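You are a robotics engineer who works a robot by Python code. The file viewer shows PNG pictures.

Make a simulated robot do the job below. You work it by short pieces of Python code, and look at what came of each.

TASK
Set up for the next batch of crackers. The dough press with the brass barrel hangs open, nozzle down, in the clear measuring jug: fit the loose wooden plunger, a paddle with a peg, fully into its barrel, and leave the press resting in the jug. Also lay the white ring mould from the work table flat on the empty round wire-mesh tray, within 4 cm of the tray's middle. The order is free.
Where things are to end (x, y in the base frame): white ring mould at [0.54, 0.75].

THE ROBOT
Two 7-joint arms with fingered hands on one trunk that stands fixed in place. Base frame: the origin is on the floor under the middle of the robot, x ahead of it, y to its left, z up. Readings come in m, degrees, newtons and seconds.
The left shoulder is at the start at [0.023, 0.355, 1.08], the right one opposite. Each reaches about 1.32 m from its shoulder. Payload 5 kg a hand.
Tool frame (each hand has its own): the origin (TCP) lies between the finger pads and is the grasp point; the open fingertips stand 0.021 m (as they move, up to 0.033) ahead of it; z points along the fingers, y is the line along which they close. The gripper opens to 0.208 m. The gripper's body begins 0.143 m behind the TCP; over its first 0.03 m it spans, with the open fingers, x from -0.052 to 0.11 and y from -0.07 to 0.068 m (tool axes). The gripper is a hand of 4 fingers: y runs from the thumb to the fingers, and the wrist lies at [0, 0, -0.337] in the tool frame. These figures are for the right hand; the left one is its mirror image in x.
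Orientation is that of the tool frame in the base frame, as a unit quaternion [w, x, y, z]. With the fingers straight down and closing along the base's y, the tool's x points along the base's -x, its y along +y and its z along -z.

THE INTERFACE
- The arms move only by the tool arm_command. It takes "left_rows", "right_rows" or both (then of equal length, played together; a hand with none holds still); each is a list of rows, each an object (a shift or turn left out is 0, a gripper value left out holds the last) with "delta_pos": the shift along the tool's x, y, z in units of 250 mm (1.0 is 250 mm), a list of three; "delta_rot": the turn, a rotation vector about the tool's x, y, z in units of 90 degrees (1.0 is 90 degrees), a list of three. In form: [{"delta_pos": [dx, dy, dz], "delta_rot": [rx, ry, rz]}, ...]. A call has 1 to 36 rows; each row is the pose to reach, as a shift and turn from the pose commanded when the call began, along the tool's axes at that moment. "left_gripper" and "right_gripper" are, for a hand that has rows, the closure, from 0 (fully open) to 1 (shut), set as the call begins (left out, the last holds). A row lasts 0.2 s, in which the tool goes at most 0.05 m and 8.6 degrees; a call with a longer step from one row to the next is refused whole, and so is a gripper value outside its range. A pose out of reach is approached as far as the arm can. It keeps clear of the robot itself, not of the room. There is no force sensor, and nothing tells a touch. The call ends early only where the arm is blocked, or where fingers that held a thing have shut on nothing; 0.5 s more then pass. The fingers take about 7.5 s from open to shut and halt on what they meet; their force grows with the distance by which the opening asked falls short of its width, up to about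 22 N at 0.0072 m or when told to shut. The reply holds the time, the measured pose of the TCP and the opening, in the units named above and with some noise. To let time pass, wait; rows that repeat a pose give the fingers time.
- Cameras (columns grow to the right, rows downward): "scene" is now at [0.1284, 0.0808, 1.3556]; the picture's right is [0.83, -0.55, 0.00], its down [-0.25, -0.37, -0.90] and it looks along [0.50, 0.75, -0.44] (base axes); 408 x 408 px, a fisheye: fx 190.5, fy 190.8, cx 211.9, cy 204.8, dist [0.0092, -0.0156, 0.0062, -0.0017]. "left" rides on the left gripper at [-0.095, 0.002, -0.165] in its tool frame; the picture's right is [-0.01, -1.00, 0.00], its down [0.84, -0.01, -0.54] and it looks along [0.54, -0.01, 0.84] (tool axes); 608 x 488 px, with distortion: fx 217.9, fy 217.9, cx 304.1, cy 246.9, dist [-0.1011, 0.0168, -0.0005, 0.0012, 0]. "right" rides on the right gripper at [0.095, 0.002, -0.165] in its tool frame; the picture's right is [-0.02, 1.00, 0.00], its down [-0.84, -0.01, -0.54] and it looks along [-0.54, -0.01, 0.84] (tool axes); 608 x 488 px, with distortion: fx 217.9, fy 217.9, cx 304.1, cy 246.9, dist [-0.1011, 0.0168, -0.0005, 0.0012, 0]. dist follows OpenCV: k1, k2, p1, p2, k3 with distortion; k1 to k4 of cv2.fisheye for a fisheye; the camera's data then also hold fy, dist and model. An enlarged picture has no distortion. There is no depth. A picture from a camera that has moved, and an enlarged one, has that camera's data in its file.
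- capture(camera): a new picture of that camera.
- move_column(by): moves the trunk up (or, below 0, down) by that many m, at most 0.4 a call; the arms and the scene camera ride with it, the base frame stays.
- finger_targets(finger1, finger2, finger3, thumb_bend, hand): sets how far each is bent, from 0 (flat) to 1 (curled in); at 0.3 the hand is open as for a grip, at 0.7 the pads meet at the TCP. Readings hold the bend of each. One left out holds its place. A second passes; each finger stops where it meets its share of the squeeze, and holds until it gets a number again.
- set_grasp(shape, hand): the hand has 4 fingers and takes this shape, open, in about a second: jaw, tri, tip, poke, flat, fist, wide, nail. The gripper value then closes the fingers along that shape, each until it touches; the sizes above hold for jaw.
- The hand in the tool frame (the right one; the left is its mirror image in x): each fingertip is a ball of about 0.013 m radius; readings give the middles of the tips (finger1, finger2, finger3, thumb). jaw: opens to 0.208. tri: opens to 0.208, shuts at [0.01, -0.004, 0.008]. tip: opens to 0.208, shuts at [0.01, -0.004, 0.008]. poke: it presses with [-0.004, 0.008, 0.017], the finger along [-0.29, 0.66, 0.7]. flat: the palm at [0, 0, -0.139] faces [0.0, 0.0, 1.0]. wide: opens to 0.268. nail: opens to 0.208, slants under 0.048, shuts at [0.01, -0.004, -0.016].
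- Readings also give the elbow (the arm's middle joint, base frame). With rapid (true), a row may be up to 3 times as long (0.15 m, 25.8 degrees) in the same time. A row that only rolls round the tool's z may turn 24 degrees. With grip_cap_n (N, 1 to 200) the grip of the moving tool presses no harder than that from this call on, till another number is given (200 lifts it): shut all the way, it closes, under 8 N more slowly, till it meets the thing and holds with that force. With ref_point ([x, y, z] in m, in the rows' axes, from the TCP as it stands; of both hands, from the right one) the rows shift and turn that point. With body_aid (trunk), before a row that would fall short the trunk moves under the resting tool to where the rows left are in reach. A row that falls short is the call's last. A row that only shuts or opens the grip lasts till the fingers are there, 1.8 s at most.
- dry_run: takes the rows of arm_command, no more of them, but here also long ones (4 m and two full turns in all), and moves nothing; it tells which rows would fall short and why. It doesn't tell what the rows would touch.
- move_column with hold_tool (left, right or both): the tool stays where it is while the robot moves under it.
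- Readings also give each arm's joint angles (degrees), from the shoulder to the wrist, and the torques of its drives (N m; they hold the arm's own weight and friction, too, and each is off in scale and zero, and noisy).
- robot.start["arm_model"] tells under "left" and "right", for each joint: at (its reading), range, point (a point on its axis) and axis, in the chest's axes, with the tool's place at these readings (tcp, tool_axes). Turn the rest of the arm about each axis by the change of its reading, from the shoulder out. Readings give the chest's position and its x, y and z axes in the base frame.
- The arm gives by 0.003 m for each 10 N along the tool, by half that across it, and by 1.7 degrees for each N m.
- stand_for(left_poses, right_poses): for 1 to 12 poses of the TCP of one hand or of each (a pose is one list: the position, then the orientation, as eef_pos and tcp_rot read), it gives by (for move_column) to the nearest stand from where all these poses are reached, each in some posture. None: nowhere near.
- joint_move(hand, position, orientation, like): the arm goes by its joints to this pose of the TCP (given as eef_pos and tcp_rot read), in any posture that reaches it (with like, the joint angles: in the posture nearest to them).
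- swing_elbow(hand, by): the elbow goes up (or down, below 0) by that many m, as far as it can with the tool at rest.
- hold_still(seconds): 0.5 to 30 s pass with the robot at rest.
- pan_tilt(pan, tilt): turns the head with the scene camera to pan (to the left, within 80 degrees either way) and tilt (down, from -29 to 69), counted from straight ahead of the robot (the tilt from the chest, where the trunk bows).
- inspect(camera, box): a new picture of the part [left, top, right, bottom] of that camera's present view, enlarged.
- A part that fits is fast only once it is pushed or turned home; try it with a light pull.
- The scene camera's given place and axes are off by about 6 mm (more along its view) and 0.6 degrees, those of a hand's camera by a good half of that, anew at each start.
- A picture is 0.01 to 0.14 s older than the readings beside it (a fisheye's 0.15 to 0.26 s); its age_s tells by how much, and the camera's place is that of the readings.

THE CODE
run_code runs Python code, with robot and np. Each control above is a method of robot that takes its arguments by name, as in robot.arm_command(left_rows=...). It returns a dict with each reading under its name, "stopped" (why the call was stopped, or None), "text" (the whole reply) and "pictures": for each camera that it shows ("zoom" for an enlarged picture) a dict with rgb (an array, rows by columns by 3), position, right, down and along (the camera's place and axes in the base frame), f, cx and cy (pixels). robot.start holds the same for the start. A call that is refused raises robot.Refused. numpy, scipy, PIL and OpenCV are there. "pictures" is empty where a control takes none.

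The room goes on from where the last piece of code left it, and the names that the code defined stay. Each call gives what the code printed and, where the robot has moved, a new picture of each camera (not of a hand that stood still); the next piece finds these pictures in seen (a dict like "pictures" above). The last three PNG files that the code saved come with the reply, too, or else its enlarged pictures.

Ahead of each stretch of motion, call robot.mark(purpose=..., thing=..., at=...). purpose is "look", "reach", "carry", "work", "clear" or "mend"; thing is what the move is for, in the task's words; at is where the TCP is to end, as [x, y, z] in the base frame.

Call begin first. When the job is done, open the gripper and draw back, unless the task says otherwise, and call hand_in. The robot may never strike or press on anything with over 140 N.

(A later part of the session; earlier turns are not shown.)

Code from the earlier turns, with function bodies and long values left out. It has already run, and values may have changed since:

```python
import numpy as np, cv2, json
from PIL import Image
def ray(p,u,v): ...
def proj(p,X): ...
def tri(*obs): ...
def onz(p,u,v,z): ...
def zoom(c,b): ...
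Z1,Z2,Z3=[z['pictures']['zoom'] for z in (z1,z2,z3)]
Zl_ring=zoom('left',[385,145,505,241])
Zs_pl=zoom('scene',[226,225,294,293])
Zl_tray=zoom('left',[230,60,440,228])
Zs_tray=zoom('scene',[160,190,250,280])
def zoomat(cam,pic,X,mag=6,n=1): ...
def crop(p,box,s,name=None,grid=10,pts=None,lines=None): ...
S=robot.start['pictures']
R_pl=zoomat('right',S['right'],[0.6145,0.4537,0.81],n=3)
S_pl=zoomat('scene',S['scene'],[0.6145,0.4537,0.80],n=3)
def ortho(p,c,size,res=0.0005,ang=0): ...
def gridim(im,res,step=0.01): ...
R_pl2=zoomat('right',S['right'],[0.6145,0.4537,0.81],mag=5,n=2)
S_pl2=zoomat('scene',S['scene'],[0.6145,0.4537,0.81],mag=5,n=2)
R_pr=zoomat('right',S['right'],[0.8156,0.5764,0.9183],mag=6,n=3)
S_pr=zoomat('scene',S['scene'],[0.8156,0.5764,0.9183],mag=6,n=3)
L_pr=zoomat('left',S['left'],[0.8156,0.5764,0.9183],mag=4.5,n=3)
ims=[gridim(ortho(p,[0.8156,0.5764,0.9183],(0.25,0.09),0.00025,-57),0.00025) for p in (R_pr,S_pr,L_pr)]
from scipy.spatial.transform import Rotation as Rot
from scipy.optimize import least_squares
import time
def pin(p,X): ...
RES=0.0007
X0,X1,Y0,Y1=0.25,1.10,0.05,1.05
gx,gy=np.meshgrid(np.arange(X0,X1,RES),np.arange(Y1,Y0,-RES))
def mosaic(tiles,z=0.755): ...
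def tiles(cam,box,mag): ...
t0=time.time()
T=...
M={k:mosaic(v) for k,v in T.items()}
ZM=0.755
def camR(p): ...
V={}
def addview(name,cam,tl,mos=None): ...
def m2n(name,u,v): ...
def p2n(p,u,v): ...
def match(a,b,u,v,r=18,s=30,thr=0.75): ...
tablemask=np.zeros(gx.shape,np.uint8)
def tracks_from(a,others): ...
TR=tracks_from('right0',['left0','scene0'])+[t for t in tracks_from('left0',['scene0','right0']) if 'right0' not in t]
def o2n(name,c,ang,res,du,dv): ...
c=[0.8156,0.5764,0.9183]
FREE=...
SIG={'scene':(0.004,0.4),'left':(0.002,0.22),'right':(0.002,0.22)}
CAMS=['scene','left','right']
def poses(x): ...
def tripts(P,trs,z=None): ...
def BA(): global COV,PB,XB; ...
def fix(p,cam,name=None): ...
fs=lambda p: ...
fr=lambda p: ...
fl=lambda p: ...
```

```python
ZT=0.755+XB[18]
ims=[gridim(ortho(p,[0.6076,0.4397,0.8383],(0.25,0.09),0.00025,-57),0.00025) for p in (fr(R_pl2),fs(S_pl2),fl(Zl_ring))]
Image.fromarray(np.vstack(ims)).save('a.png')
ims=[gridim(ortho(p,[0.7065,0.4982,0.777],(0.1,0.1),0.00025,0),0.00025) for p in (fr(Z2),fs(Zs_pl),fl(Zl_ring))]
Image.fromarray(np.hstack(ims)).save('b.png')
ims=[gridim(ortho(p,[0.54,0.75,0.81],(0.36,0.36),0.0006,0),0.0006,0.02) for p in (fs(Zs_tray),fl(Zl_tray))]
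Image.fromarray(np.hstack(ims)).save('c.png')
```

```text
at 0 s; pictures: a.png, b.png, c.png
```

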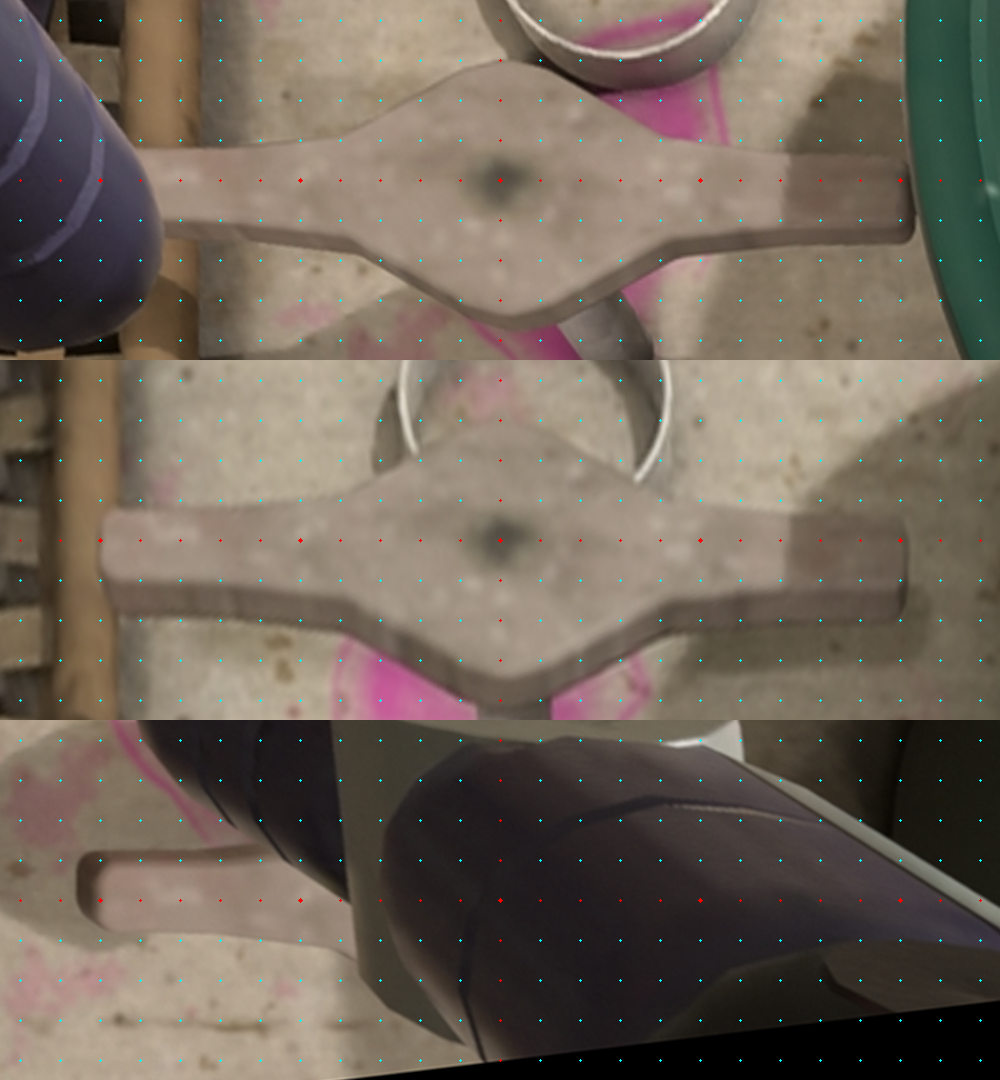

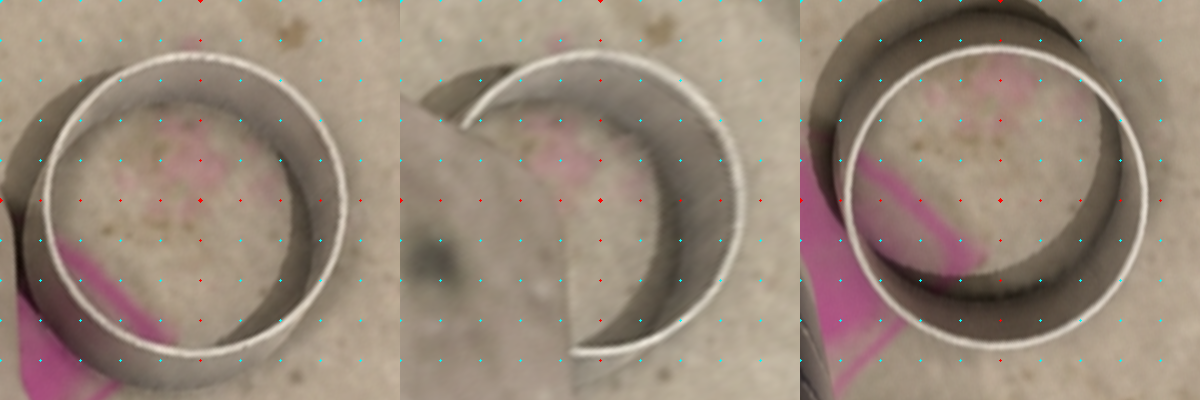

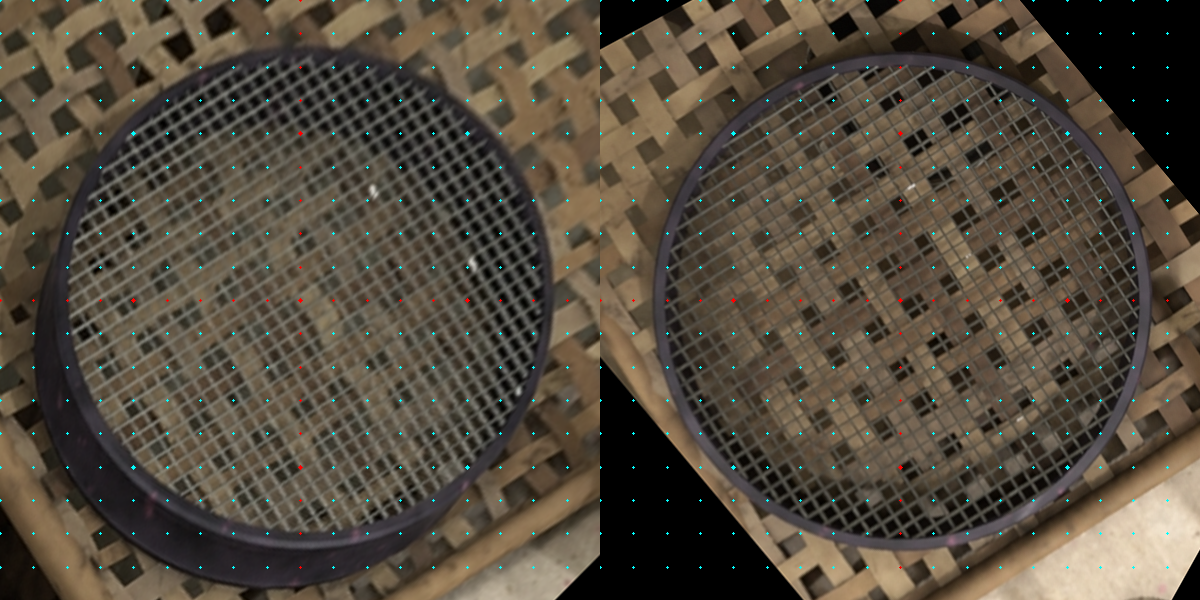

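```python
def q2R(q): return Rot.from_quat([q[1],q[2],q[3],q[0]])
def R2q(R): q=R.as_quat();return [q[3],q[0],q[1],q[2]]
def down(yaw):
    a=np.radians(yaw);x=np.array([np.cos(a),np.sin(a),0]);z=np.array([0,0,-1.]);return Rot.from_matrix(np.stack([x,np.cross(z,x),z],1))
CMD=[np.array(robot.start['left_eef_pos']),q2R(robot.start['left_tcp_rot'])]
def rows(ps):
    p0,R0=CMD
    return [dict(delta_pos=(R0.inv().apply(np.array(p)-p0)/.25).tolist(),delta_rot=((R0.inv()*R).as_rotvec()/(np.pi/2)).tolist()) for p,R in ps]
def ease(n): t=np.arange(1,n+1)/n;return t*t*(3-2*t)
def bez(ctrl,R1,n,rot_end=1.0,rot_start=0.0):
    from math import comb
    P=[CMD[0]]+[np.array(c,float) for c in ctrl];k=len(P)-1;rv=(CMD[1].inv()*R1).as_rotvec();out=[]
    for i,s in enumerate(ease(n)):
        t=np.clip(((i+1)/n-rot_start)/(rot_end-rot_start),0,1);t=t*t*(3-2*t)
        out.append((sum(comb(k,j)*s**j*(1-s)**(k-j)*P[j] for j in range(k+1)),CMD[1]*Rot.from_rotvec(rv*t)))
    return out
def show(r):
    global LAST
    LAST=r
    R=q2R(r['left_tcp_rot'])
    print('stopped',r['stopped'],'t',r['clock'],'pos',r['left_eef_pos'],'err mm',((np.array(r['left_eef_pos'])-CMD[0])*1e3).round(1),'rot err',np.degrees((R*CMD[1].inv()).as_rotvec()).round(2))
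    for k in ('left_width','left_bend','left_fingertips','left_joint angles','left_joint torques','left_elbow','chest position','right_eef_pos'): print(' ',k,r.get(k))
def go(ps,grip=None,**kw):
    a=dict(left_rows=rows(ps),**kw)
    if grip is not None: a['left_gripper']=grip
    r=robot.arm_command(**a);CMD[0],CMD[1]=np.array(ps[-1][0],float),ps[-1][1];show(r)
    if r['stopped']: print(r['text'])
    return r
PL=np.array([0.6066,0.4386]);YAW=-58.2
ps=bez([[0.55,0.60,1.07],[PL[0],PL[1],1.03],[PL[0],PL[1],0.915]],down(YAW),22,0.9)
print(robot.dry_run(left_rows=rows(ps))['text'])
print(robot.stand_for(left_poses=[[*PL,0.85,*R2q(down(YAW))],[0.816,0.5725,1.03,*R2q(down(YAW))],[0.816,0.5725,0.935,*R2q(down(YAW))],[0.7055,0.498,0.795,*R2q(down(32))],[0.54,0.75,0.845,*R2q(down(32))]])['text'])
# bowl rim and jug rim from the mosaics
def mray(name,u,v):
    q=m2n(name,u,v);return PB[name][0],PB[name][1]@np.r_[q,1]
def fitcirc(obs,x0):
    def f(x):
        out=[]
        for o,d in obs:
            P=o+d*(x[2]-o[2])/d[2];out.append(np.linalg.norm(P[:2]-x[:2])-x[3])
        return out
    s=least_squares(f,x0);return s.x.round(4),np.abs(s.fun).max().round(4)
print('bowl',fitcirc([mray('right0',*p) for p in [(890,841),(640,940),(526,1190),(1120,925)]]+[mray('scene0',*p) for p in [(1050,836),(790,915),(668,1160)]]+[mray('left0',*p) for p in [(850,1247),(660,1298),(1050,1320)]],[.76,.19,.9,.19]))
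print('jug',fitcirc([mray('left0',*p) for p in [(841,845),(955,960),(1075,840),(1040,755),(870,920)]]+[mray('right0',*p) for p in [(1005,541),(1020,310),(940,520),(1085,345)]],[.816,.57,.9,.06]))
```

```text
every row is in reach
left fingertips at the last pose, as now bent (base frame): [[0.491, 0.402, 0.907], [0.521, 0.353, 0.906], [0.72, 0.476, 0.906], [0.69, 0.526, 0.906]]
by: 0.1
bowl (array([0.7596, 0.1803, 0.9016, 0.184 ]), np.float64(0.0022))
jug (array([0.8168, 0.5721, 0.9055, 0.0584]), np.float64(0.0014))
at 0 s; pictures: scene
```

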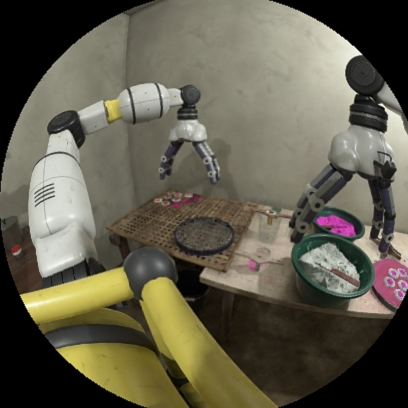

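```python
for P_ in [[*PL,0.85,*R2q(down(YAW))],[0.816,0.5725,1.03,*R2q(down(YAW))],[0.816,0.5725,1.015,*R2q(down(YAW))],[0.816,0.5725,0.935,*R2q(down(YAW))],[0.7055,0.498,0.795,*R2q(down(32))],[0.54,0.75,0.845,*R2q(down(32))]]:
    print(np.round(P_[:3],3),robot.stand_for(left_poses=[P_])['text'])
seq=[([*PL,0.95],down(YAW)),([*PL,0.85],down(YAW)),([*PL,1.0],down(YAW)),([0.75,0.53,1.04],down(YAW)),([0.816,0.5725,1.03],down(YAW)),([0.816,0.5725,1.015],down(YAW)),([0.816,0.5725,0.935],down(YAW)),([0.816,0.5725,1.0],down(YAW)),([0.7055,0.498,1.0],down(32)),([0.7055,0.498,0.795],down(32)),([0.7055,0.498,0.9],down(32)),([0.54,0.75,0.845],down(32))]
print(robot.dry_run(left_rows=rows(seq))['text'])
AM=robot.start['arm_model']['left']
def fk(q,chest=None,axes=None):
    chest=np.array(robot.start['chest position'] if chest is None else chest);A=np.array(robot.start['chest axes'] if axes is None else axes).T
    R=np.eye(3);t=np.zeros(3);pts=[];ax=[]
    for i in range(7):
        p=np.array(AM['point'][i]);a=np.array(AM['axis'][i]);pts.append(chest+A@(R@p+t));ax.append(A@R@a)
        Ri=Rot.from_rotvec(a*np.radians(q[i]-AM['at'][i])).as_matrix();t=R@(p-Ri@p)+t;R=R@Ri
    return chest+A@(R@np.array(AM['tcp'])+t),A@R@np.array(AM['tool_axes']).T,np.array(pts),np.array(ax)
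for dz in (0,0.05,0.1):
  for z in (1.03,1.015,0.935):
    ch=np.array(robot.start['chest position'])+[0,0,dz]
    def f(q):
        p,R,_,_=fk(q,ch);return np.r_[(p-[0.816,0.5725,z])*1e3,np.degrees((Rot.from_matrix(R)*down(YAW).inv()).as_rotvec())*5,q[5]*0.02]
    s=least_squares(f,AM['at'],max_nfev=300);print(dz,z,s.x.round(1))
```

```text
[0.607 0.439 0.85 ] by: 0.0
[0.816 0.572 1.03 ] by: 0.1
[0.816 0.572 1.015] by: 0.1
[0.816 0.572 0.935] by: 0.1
[0.706 0.498 0.795] by: 0.0
[0.54  0.75  0.845] by: 0.0
every row is in reach
left fingertips at the last pose, as now bent (base frame): [[0.576, 0.636, 0.836], [0.625, 0.667, 0.836], [0.502, 0.865, 0.837], [0.452, 0.835, 0.837]]
0 1.03 [-38.6 170.2 -11.8  63.7  -0.   76.1  16.5]
0 1.015 [-39.  170.1 -11.7  64.9  -0.   74.5  16.5]
0 0.935 [-41.7 169.6 -11.3  70.1  -0.   66.6  16.5]
0.05 1.03 [-40.  169.9 -11.6  67.4  -0.   70.9  16.5]
0.05 1.015 [-40.5 169.8 -11.5  68.4  -0.   69.5  16.5]
0.05 0.935 [-44.  169.1 -10.8  72.3  -0.   62.1  16.5]
0.1 1.03 [-41.9 169.5 -11.2  70.3  -0.   66.1  16.5]
0.1 1.015 [-42.5 169.4 -11.1  71.   -0.   64.8  16.5]
0.1 0.935 [-46.6 168.6 -10.3  73.9  -0.   57.9  16.5]
at 0 s; pictures: scene
```

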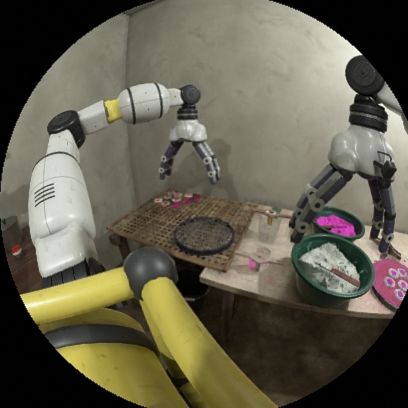

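```python
robot.mark(purpose='reach',thing='wooden plunger',at=[PL[0],PL[1],0.851])
ps=bez([[0.55,0.60,1.07],[PL[0],PL[1],1.03],[PL[0],PL[1],0.91]],down(YAW),22,0.9)
r=go(ps,0.66)
```

```text
stopped None t 4.7 pos [0.6048, 0.4385, 0.9084] err mm [-1.8 -0.1 -1.6] rot err [ 0.06  0.1  -0.21]
  left_width 0.0697
  left_bend [0.57, 0.57, 0.57, 0.56]
  left_fingertips [[-0.029, 0.0481, 0.0095], [0.0291, 0.0481, 0.0092], [0.0289, -0.0486, 0.0086], [-0.029, -0.0479, 0.0088]]
  left_joint angles [-30.5, 134.5, 32.1, 111.6, -56.9, 71.1, 71.6]
  left_joint torques [39.99, 18.74, 20.48, -10.13, 0.04, 0.37, 0.75]
  left_elbow [0.2386, 0.7047, 1.3787]
  chest position [0.002, 0.0003, 1.0814]
  right_eef_pos [0.5489, 0.1585, 1.1305]
at 5 s; pictures: scene, left
```

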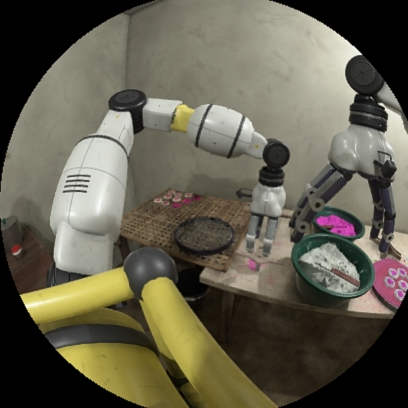

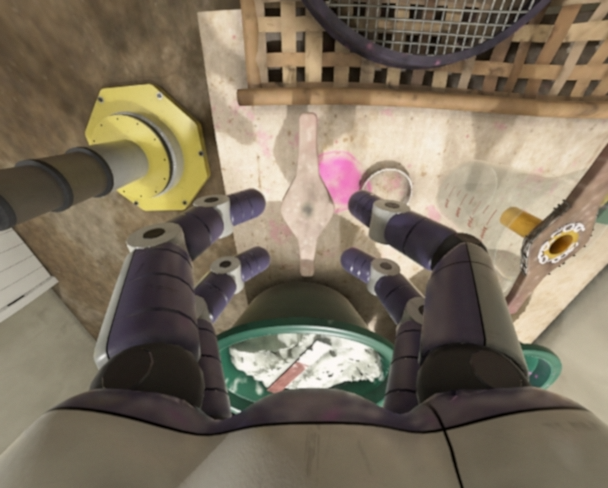

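```python
S1=dict(seen)
addview('left1','left',tiles('left',[200,90,608,310],2.5))
TR=tracks_from('right0',['left0','scene0','left1'])+[t for t in tracks_from('left1',['scene0','right0','left0']) if 'right0' not in t]
print(len(TR),sum('left1' in t for t in TR))
BA()
L1_pl=zoom('left',[193,105,423,290])
L1_pr=zoom('left',[488,195,608,291])
f1=lambda p:fix(p,'left','left1')
print(tri((fr(R_pl),295,254.5),(fs(S_pl),184.5,152.7)))
ims=[gridim(ortho(p,[0.6066,0.4386,0.8383],(0.25,0.09),0.00025,-58.2),0.00025) for p in (fr(R_pl2),fs(S_pl2),f1(L1_pl))]
Image.fromarray(np.vstack(ims)).save('a.png')
BORE=tripts(PB,[FREE['bore']])[0][0]
ims=[gridim(ortho(p,BORE,(0.05,0.05),0.0001,-57),0.0001,0.005) for p in (fr(R_pr),fs(S_pr),fl(L_pr),f1(L1_pr))]
Image.fromarray(np.vstack([np.hstack(ims[:2]),np.hstack(ims[2:])])).save('b.png')
S1_f=zoomat('scene',S1['scene'],[0.6066,0.4386,0.87])
def tips(r): return np.array(r['left_eef_pos'])+q2R(r['left_tcp_rot']).apply(r['left_fingertips'])
def ball(p,c,rad=0.013):
    d=c-p['position'];d/=np.linalg.norm(d);a=np.cross(d,[0,0,1]);a/=np.linalg.norm(a);b=np.cross(d,a);t=np.linspace(0,2*np.pi,40)[:,None]
    return proj(p,c+rad*(np.cos(t)*a+np.sin(t)*b))
p=fix(S1_f,'scene');_=crop(p,[80,80,330,330],4,'c.png',20,lines=[ball(p,c) for c in tips(LAST)])
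```

```text
143 65
scene [4.5 6.4 8.6] [ 0.11  0.54 -0.02]
left [-0.4 -1.7 -2.8] [ 0.07 -0.03  0.13]
right [-0.3 -0.2 -1.2] [-0.05  0.08 -0.29]
table z 0.7611 +- 0.0017 median res 8.790998380383045e-05
bore [0.8187 0.5735 0.9173]
[-0.08  0.05 -0.12  0.2  -0.2   0.1 ]
(array([0.6097, 0.4404, 0.8374]), [0.0007, 0.0007])
at 5 s; pictures: a.png, b.png, c.png
```

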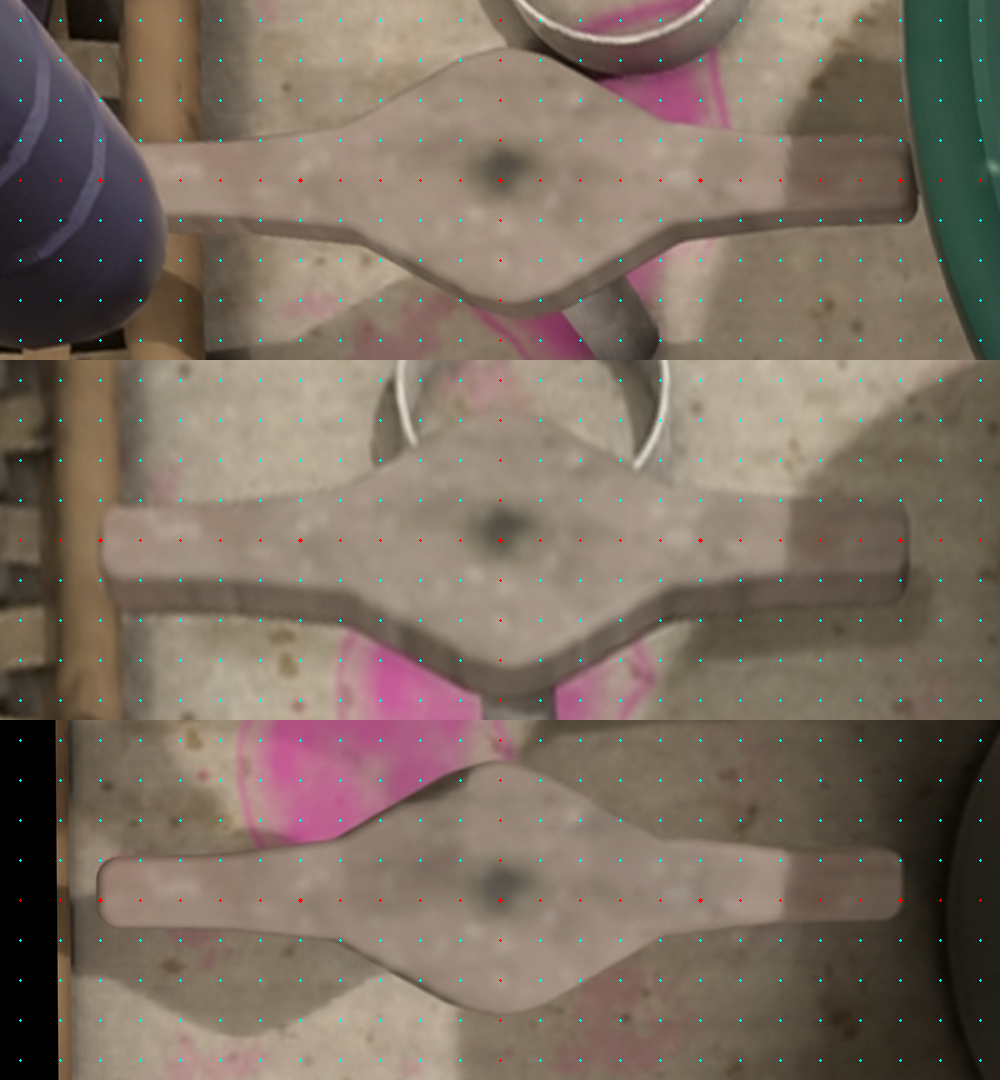

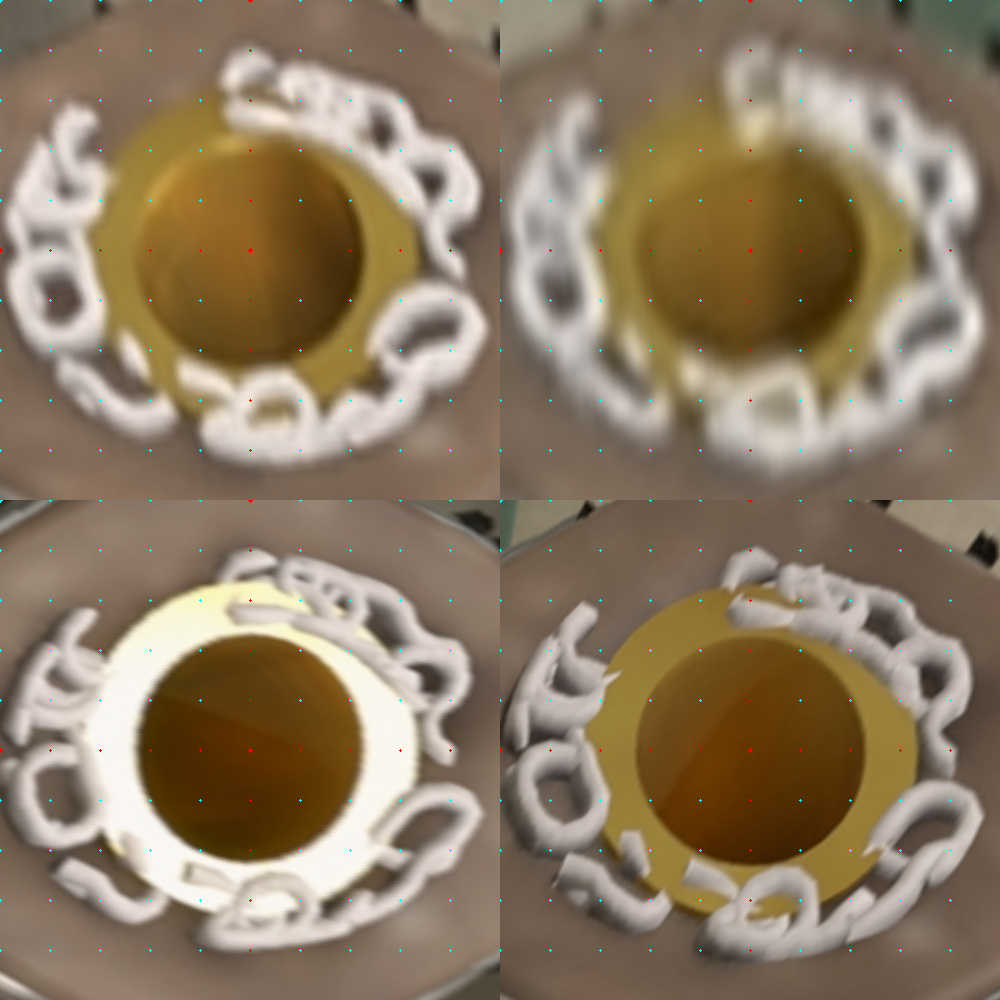

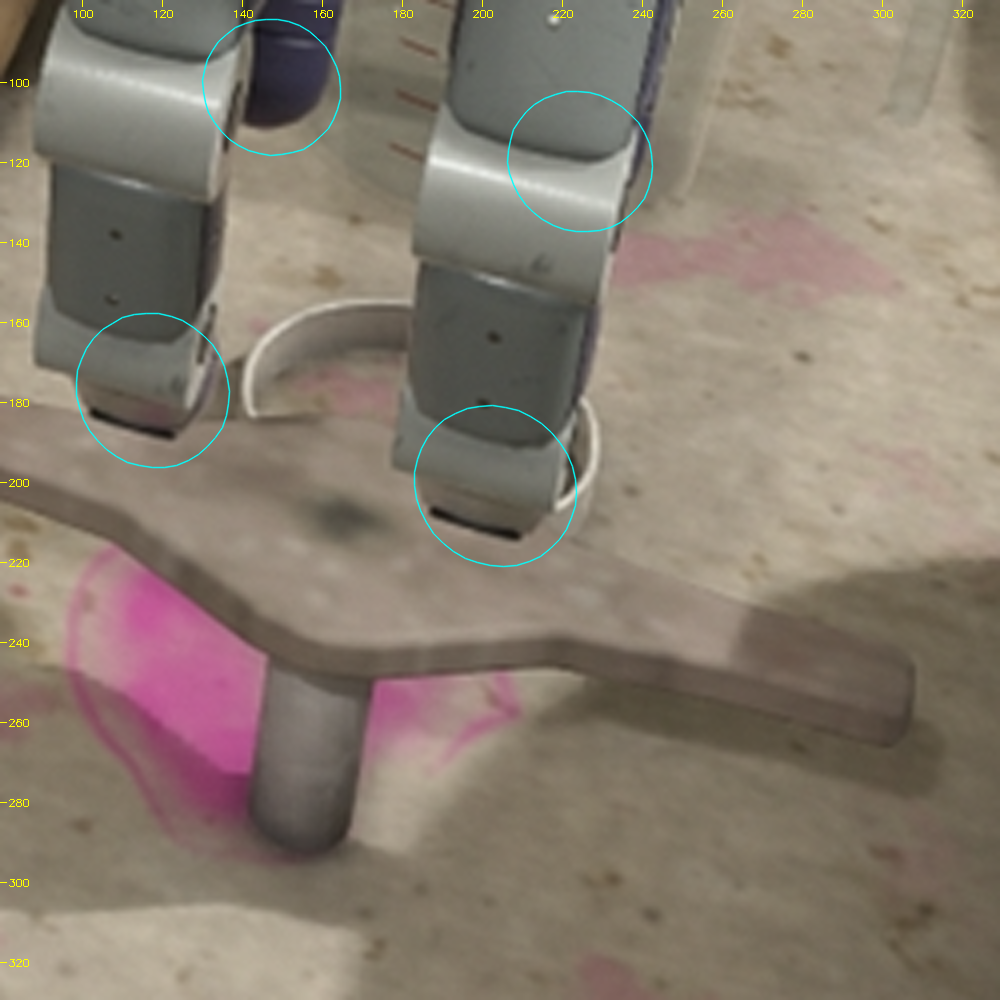

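```python
Rc=robot.capture(camera='right');print(Rc['text'])
S1['right']=Rc['pictures']['right']
R1_f=zoomat('right',S1['right'],[0.6066,0.4386,0.88],mag=6)
p=fix(R1_f,'right');_=crop(p,[130,80,480,400],3,'a.png',20,lines=[ball(p,c) for c in tips(LAST)])
L1_f=zoom('left',[215,160,405,312])
p=f1(L1_f);_=crop(p,[0,0,608,480],2,'b.png',40,lines=[ball(p,c) for c in tips(LAST)])
```

```text
taken
at 5 s; pictures: a.png, b.png
```

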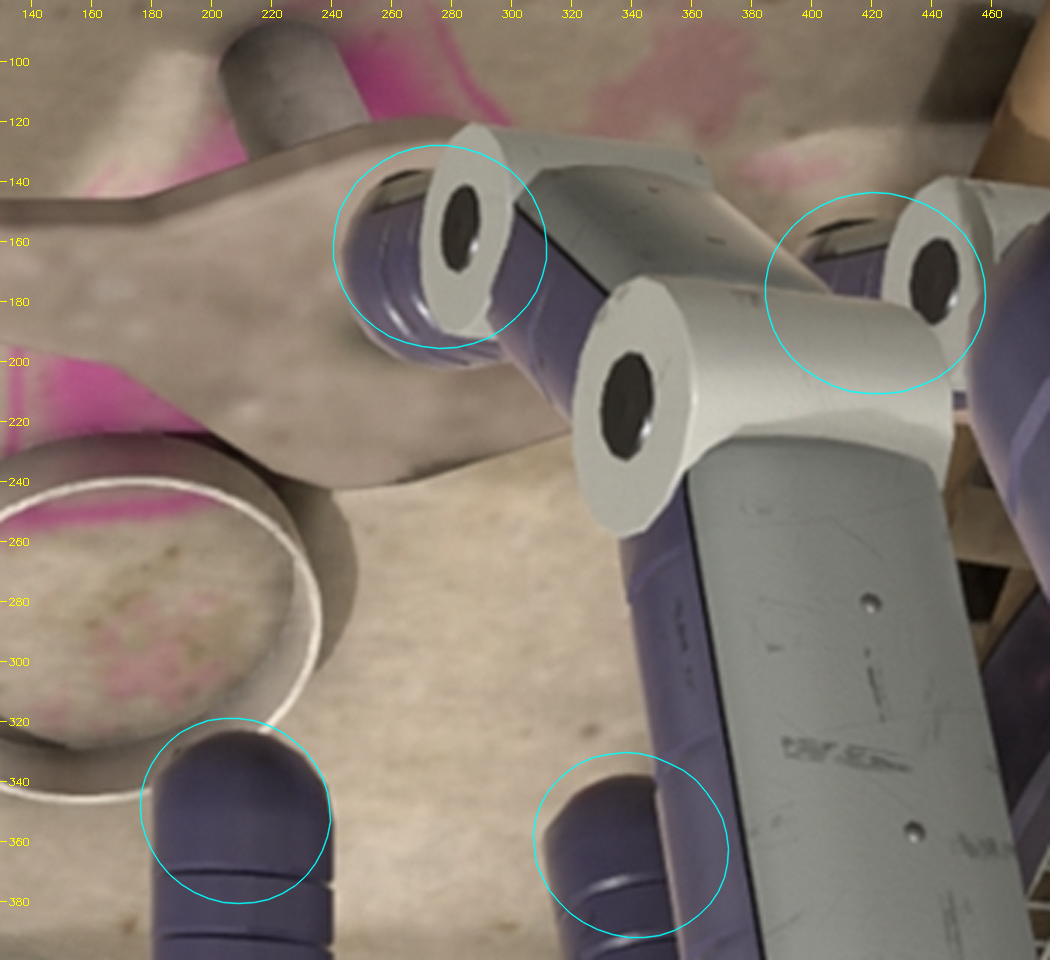

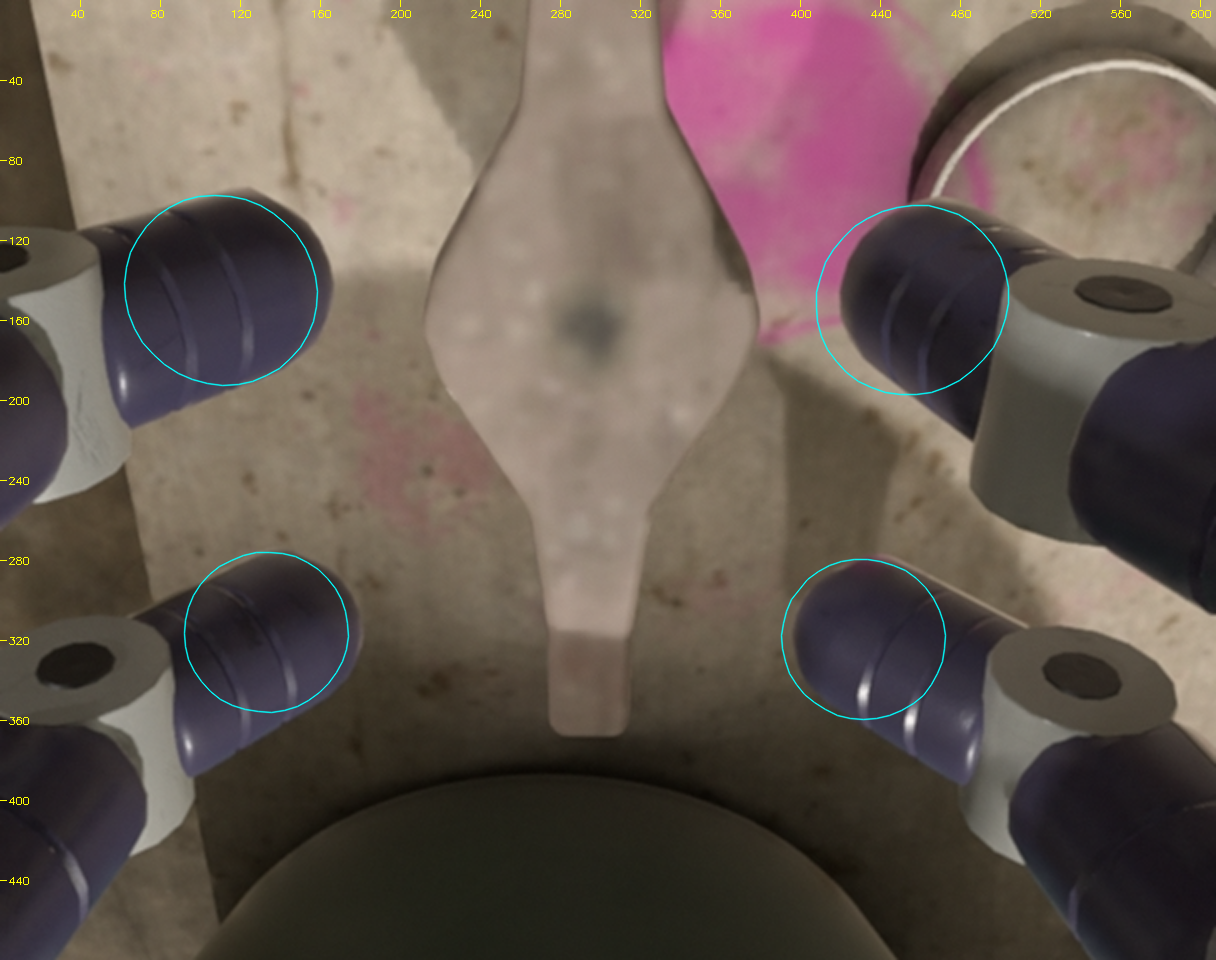

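```python
CMD[0]=np.array(LAST['left_eef_pos']);CMD[1]=q2R(LAST['left_tcp_rot'])
R_1=LAST
YAW=-57.6;G=np.array([0.6078,0.4384,0.8428])
robot.mark(purpose='reach',thing='wooden plunger',at=G.tolist())
r=go(bez([[G[0],G[1],0.88],G],down(YAW),7,0.6),0.73)
```

```text
stopped None t 6.5 pos [0.6096, 0.4405, 0.8422] err mm [ 1.8  2.1 -0.6] rot err [-0.16 -0.05  0.37]
  left_width 0.0562
  left_bend [0.59, 0.59, 0.59, 0.59]
  left_fingertips [[-0.0293, 0.0413, 0.0084], [0.0292, 0.0413, 0.0082], [0.0288, -0.041, 0.008], [-0.0284, -0.0402, 0.0085]]
  left_joint angles [-35.0, 134.3, 30.1, 113.5, -61.2, 64.9, 74.6]
  left_joint torques [40.07, 17.34, 19.52, -8.56, 0.06, 0.23, 0.71]
  left_elbow [0.2627, 0.7078, 1.3636]
  chest position [0.0022, 0.0004, 1.0815]
  right_eef_pos [0.5488, 0.1583, 1.1306]
at 6 s; pictures: scene, left
```

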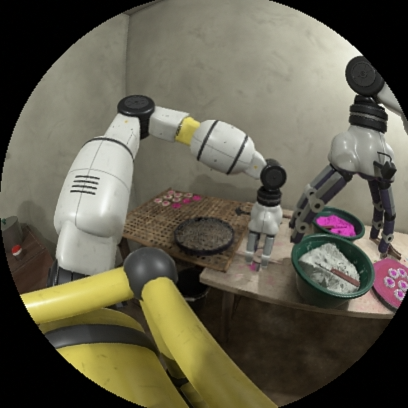

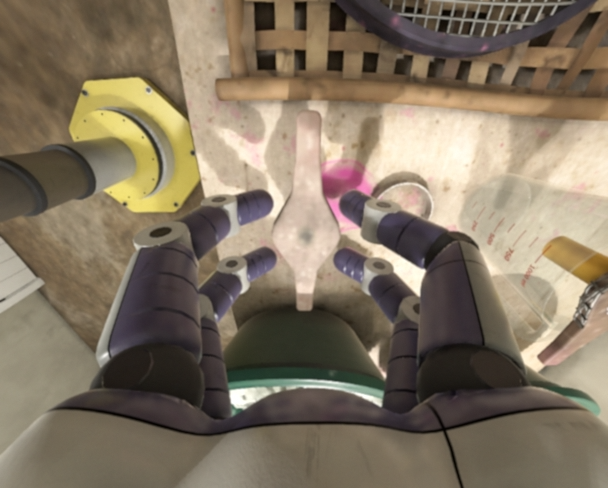

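```python
S2=dict(seen);R_2=LAST
L2_f=zoom('left',[215,160,405,312])
p=fix(L2_f,'left');_=crop(p,[0,0,608,480],2,'a.png',40,lines=[ball(p,c) for c in tips(LAST)],pts=proj(p,[0.6097,0.4404,0.8374]))
S2_f=zoomat('scene',S2['scene'],[0.6066,0.4386,0.83])
p=fix(S2_f,'scene');_=crop(p,[50,80,360,330],3,'b.png',20,lines=[ball(p,c) for c in tips(LAST)],pts=proj(p,[[0.6097,0.4404,0.8374],[0.6097,0.4404,0.7611]]))
R2_f=zoomat('right',S1['right'],[0.6066,0.4386,0.83],mag=6)
p=fix(R2_f,'right');_=crop(p,[130,80,480,400],3,'c.png',20,lines=[ball(p,c) for c in tips(LAST)],pts=proj(p,[[0.6097,0.4404,0.8374],[0.6097,0.4404,0.7611]]))
```

```text
at 6 s; pictures: a.png, b.png, c.png
```

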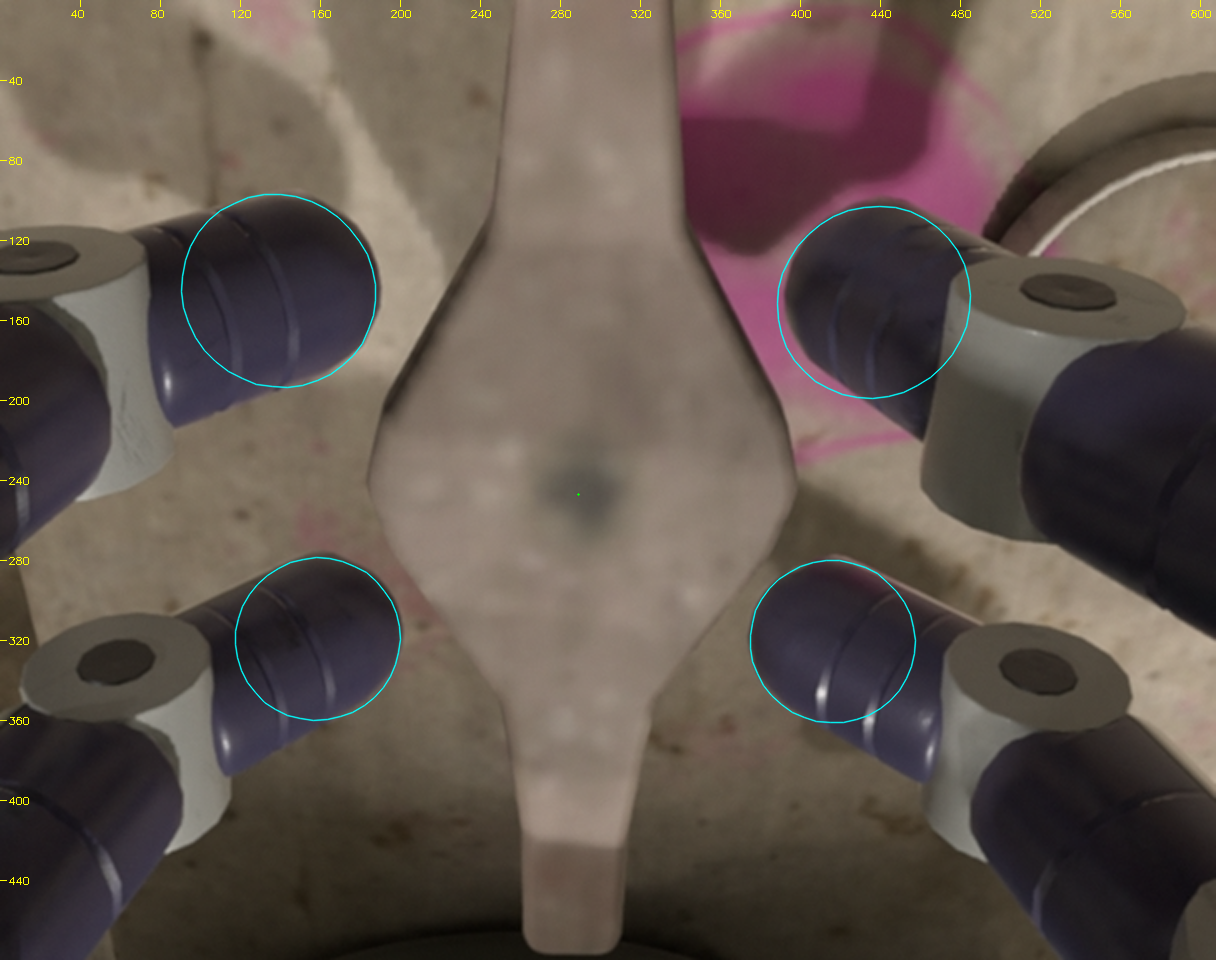

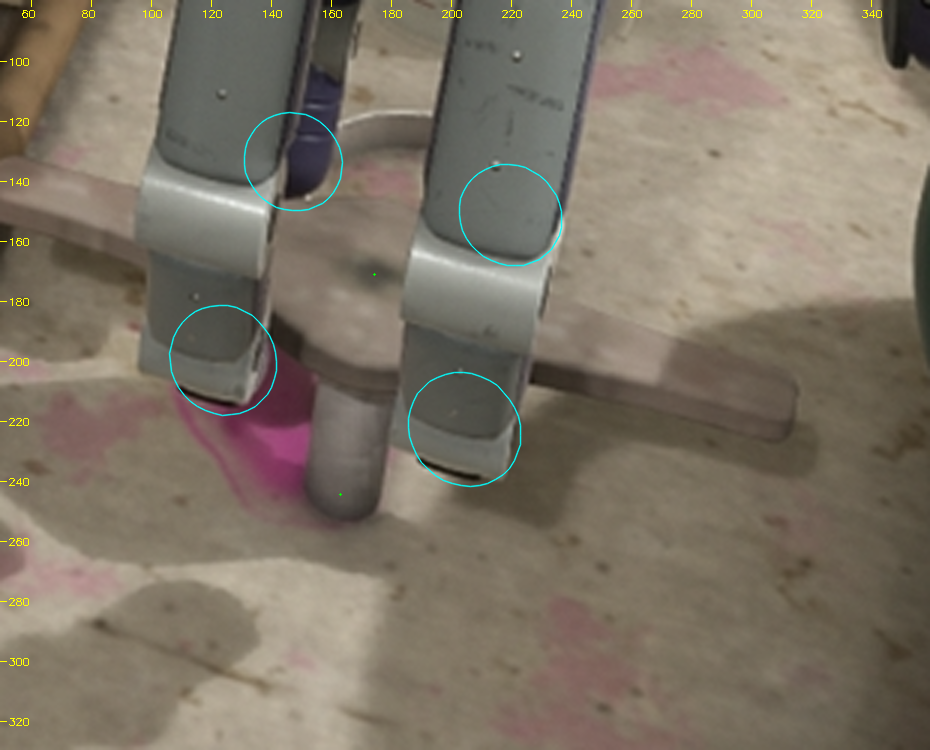

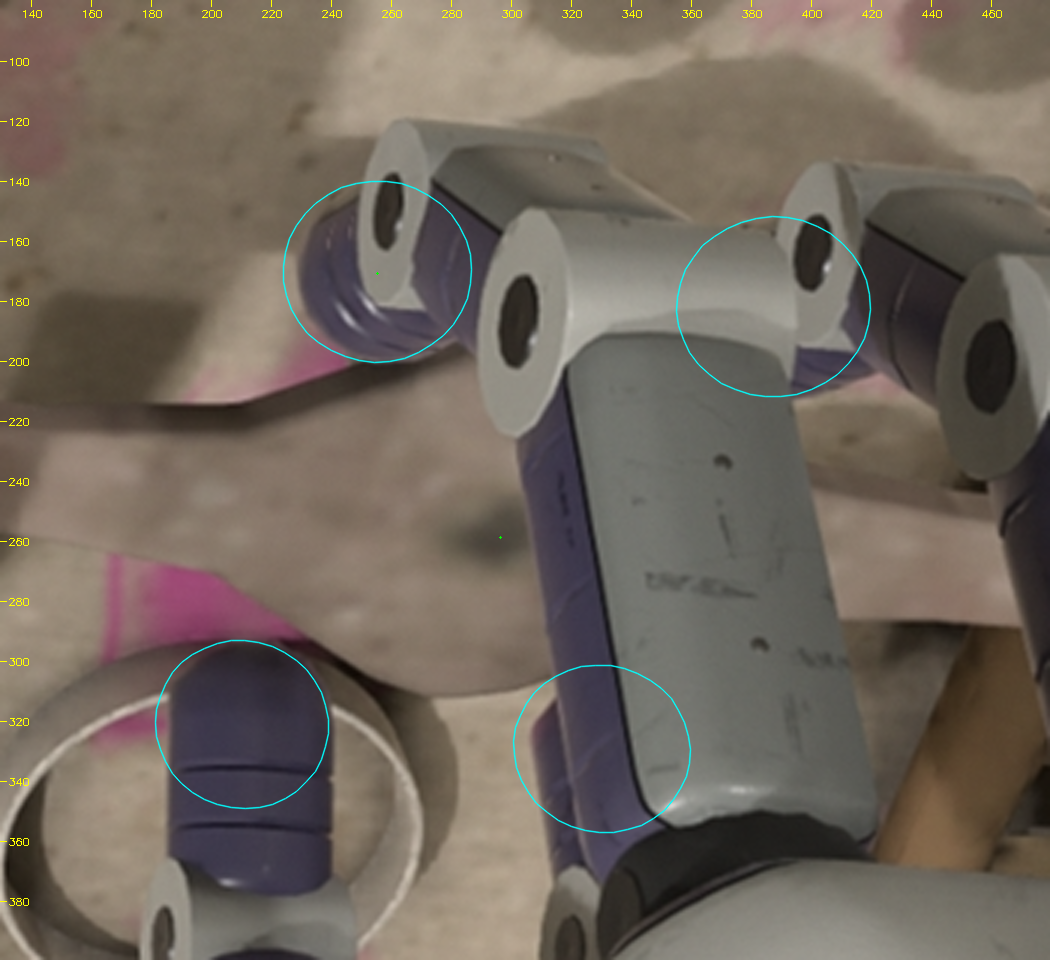

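```python
R0=q2R(robot.start['left_tcp_rot']);p0=np.array(robot.start['left_eef_pos'])
MR=R0.inv()*Rot.from_matrix(camR(S['left']));MP=R0.inv().apply(S['left']['position']-p0)
def tcp_of(p):
    R=Rot.from_matrix(camR(p))*MR.inv();return p['position']-R.apply(MP),R
for p in (L1_f,L2_f):
    a,R=tcp_of(p);print(a.round(4),np.degrees((R*down(YAW).inv()).as_rotvec()).round(2))
r=go([(CMD[0],CMD[1])],1.0)
```

```text
[0.6059 0.4399 0.9105] [ 0.26  0.11 -0.78]
[0.6095 0.44   0.8424] [-0.02 -0.07  0.27]
stopped None t 8.0 pos [0.6096, 0.4406, 0.8421] err mm [ 1.8  2.2 -0.7] rot err [-0.21 -0.15  0.37]
  left_width 0.0392
  left_bend [0.64, 0.63, 0.63, 0.63]
  left_fingertips [[-0.0295, 0.0298, 0.007], [0.0291, 0.0327, 0.0082], [0.0289, -0.0323, 0.0083], [-0.0299, -0.029, 0.0069]]
  left_joint angles [-35.0, 134.3, 30.1, 113.6, -61.2, 64.9, 74.7]
  left_joint torques [40.13, 18.32, 20.5, -9.1, -0.06, 0.31, 0.73]
  left_elbow [0.266, 0.7065, 1.3628]
  chest position [0.0023, 0.0005, 1.0815]
  right_eef_pos [0.5488, 0.1584, 1.1306]
at 8 s; pictures: scene, left
```

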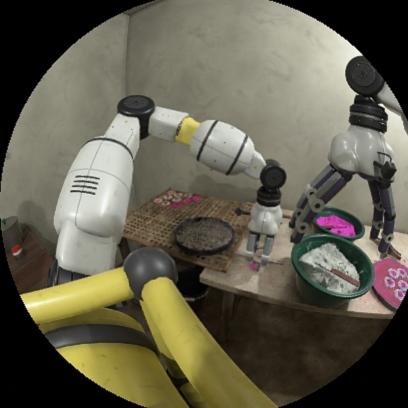

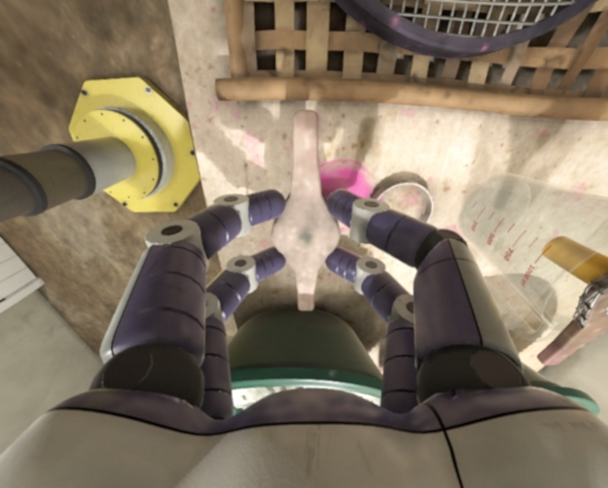

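```python
S3=dict(seen);R_3=LAST
L3_pl=zoom('left',[165,95,445,320])
a,R=tcp_of(L3_pl);print(a.round(4),np.degrees((R*down(YAW).inv()).as_rotvec()).round(2))
ims=[gridim(ortho(p,[0.6097,0.4404,0.8374],(0.25,0.09),0.00025,-57.6),0.00025) for p in (f1(L1_pl),fix(L2_f,'left'),fix(L3_pl,'left'))]
Image.fromarray(np.vstack(ims)).save('a.png')
S3_f=zoomat('scene',S2['scene'],[0.6066,0.4386,0.83])
ims=[]
for q in (S2_f,S3_f):
    p=fix(q,'scene');ims.append(crop(p,[30,110,330,270],4,None,20,pts=proj(p,[[0.6097,0.4404,0.8374],[0.6097,0.4404,0.7611]])))
Image.fromarray(np.vstack(ims)).save('b.png')
```

```text
[0.6094 0.4401 0.8423] [-0.05 -0.11  0.26]
at 8 s; pictures: a.png, b.png
```

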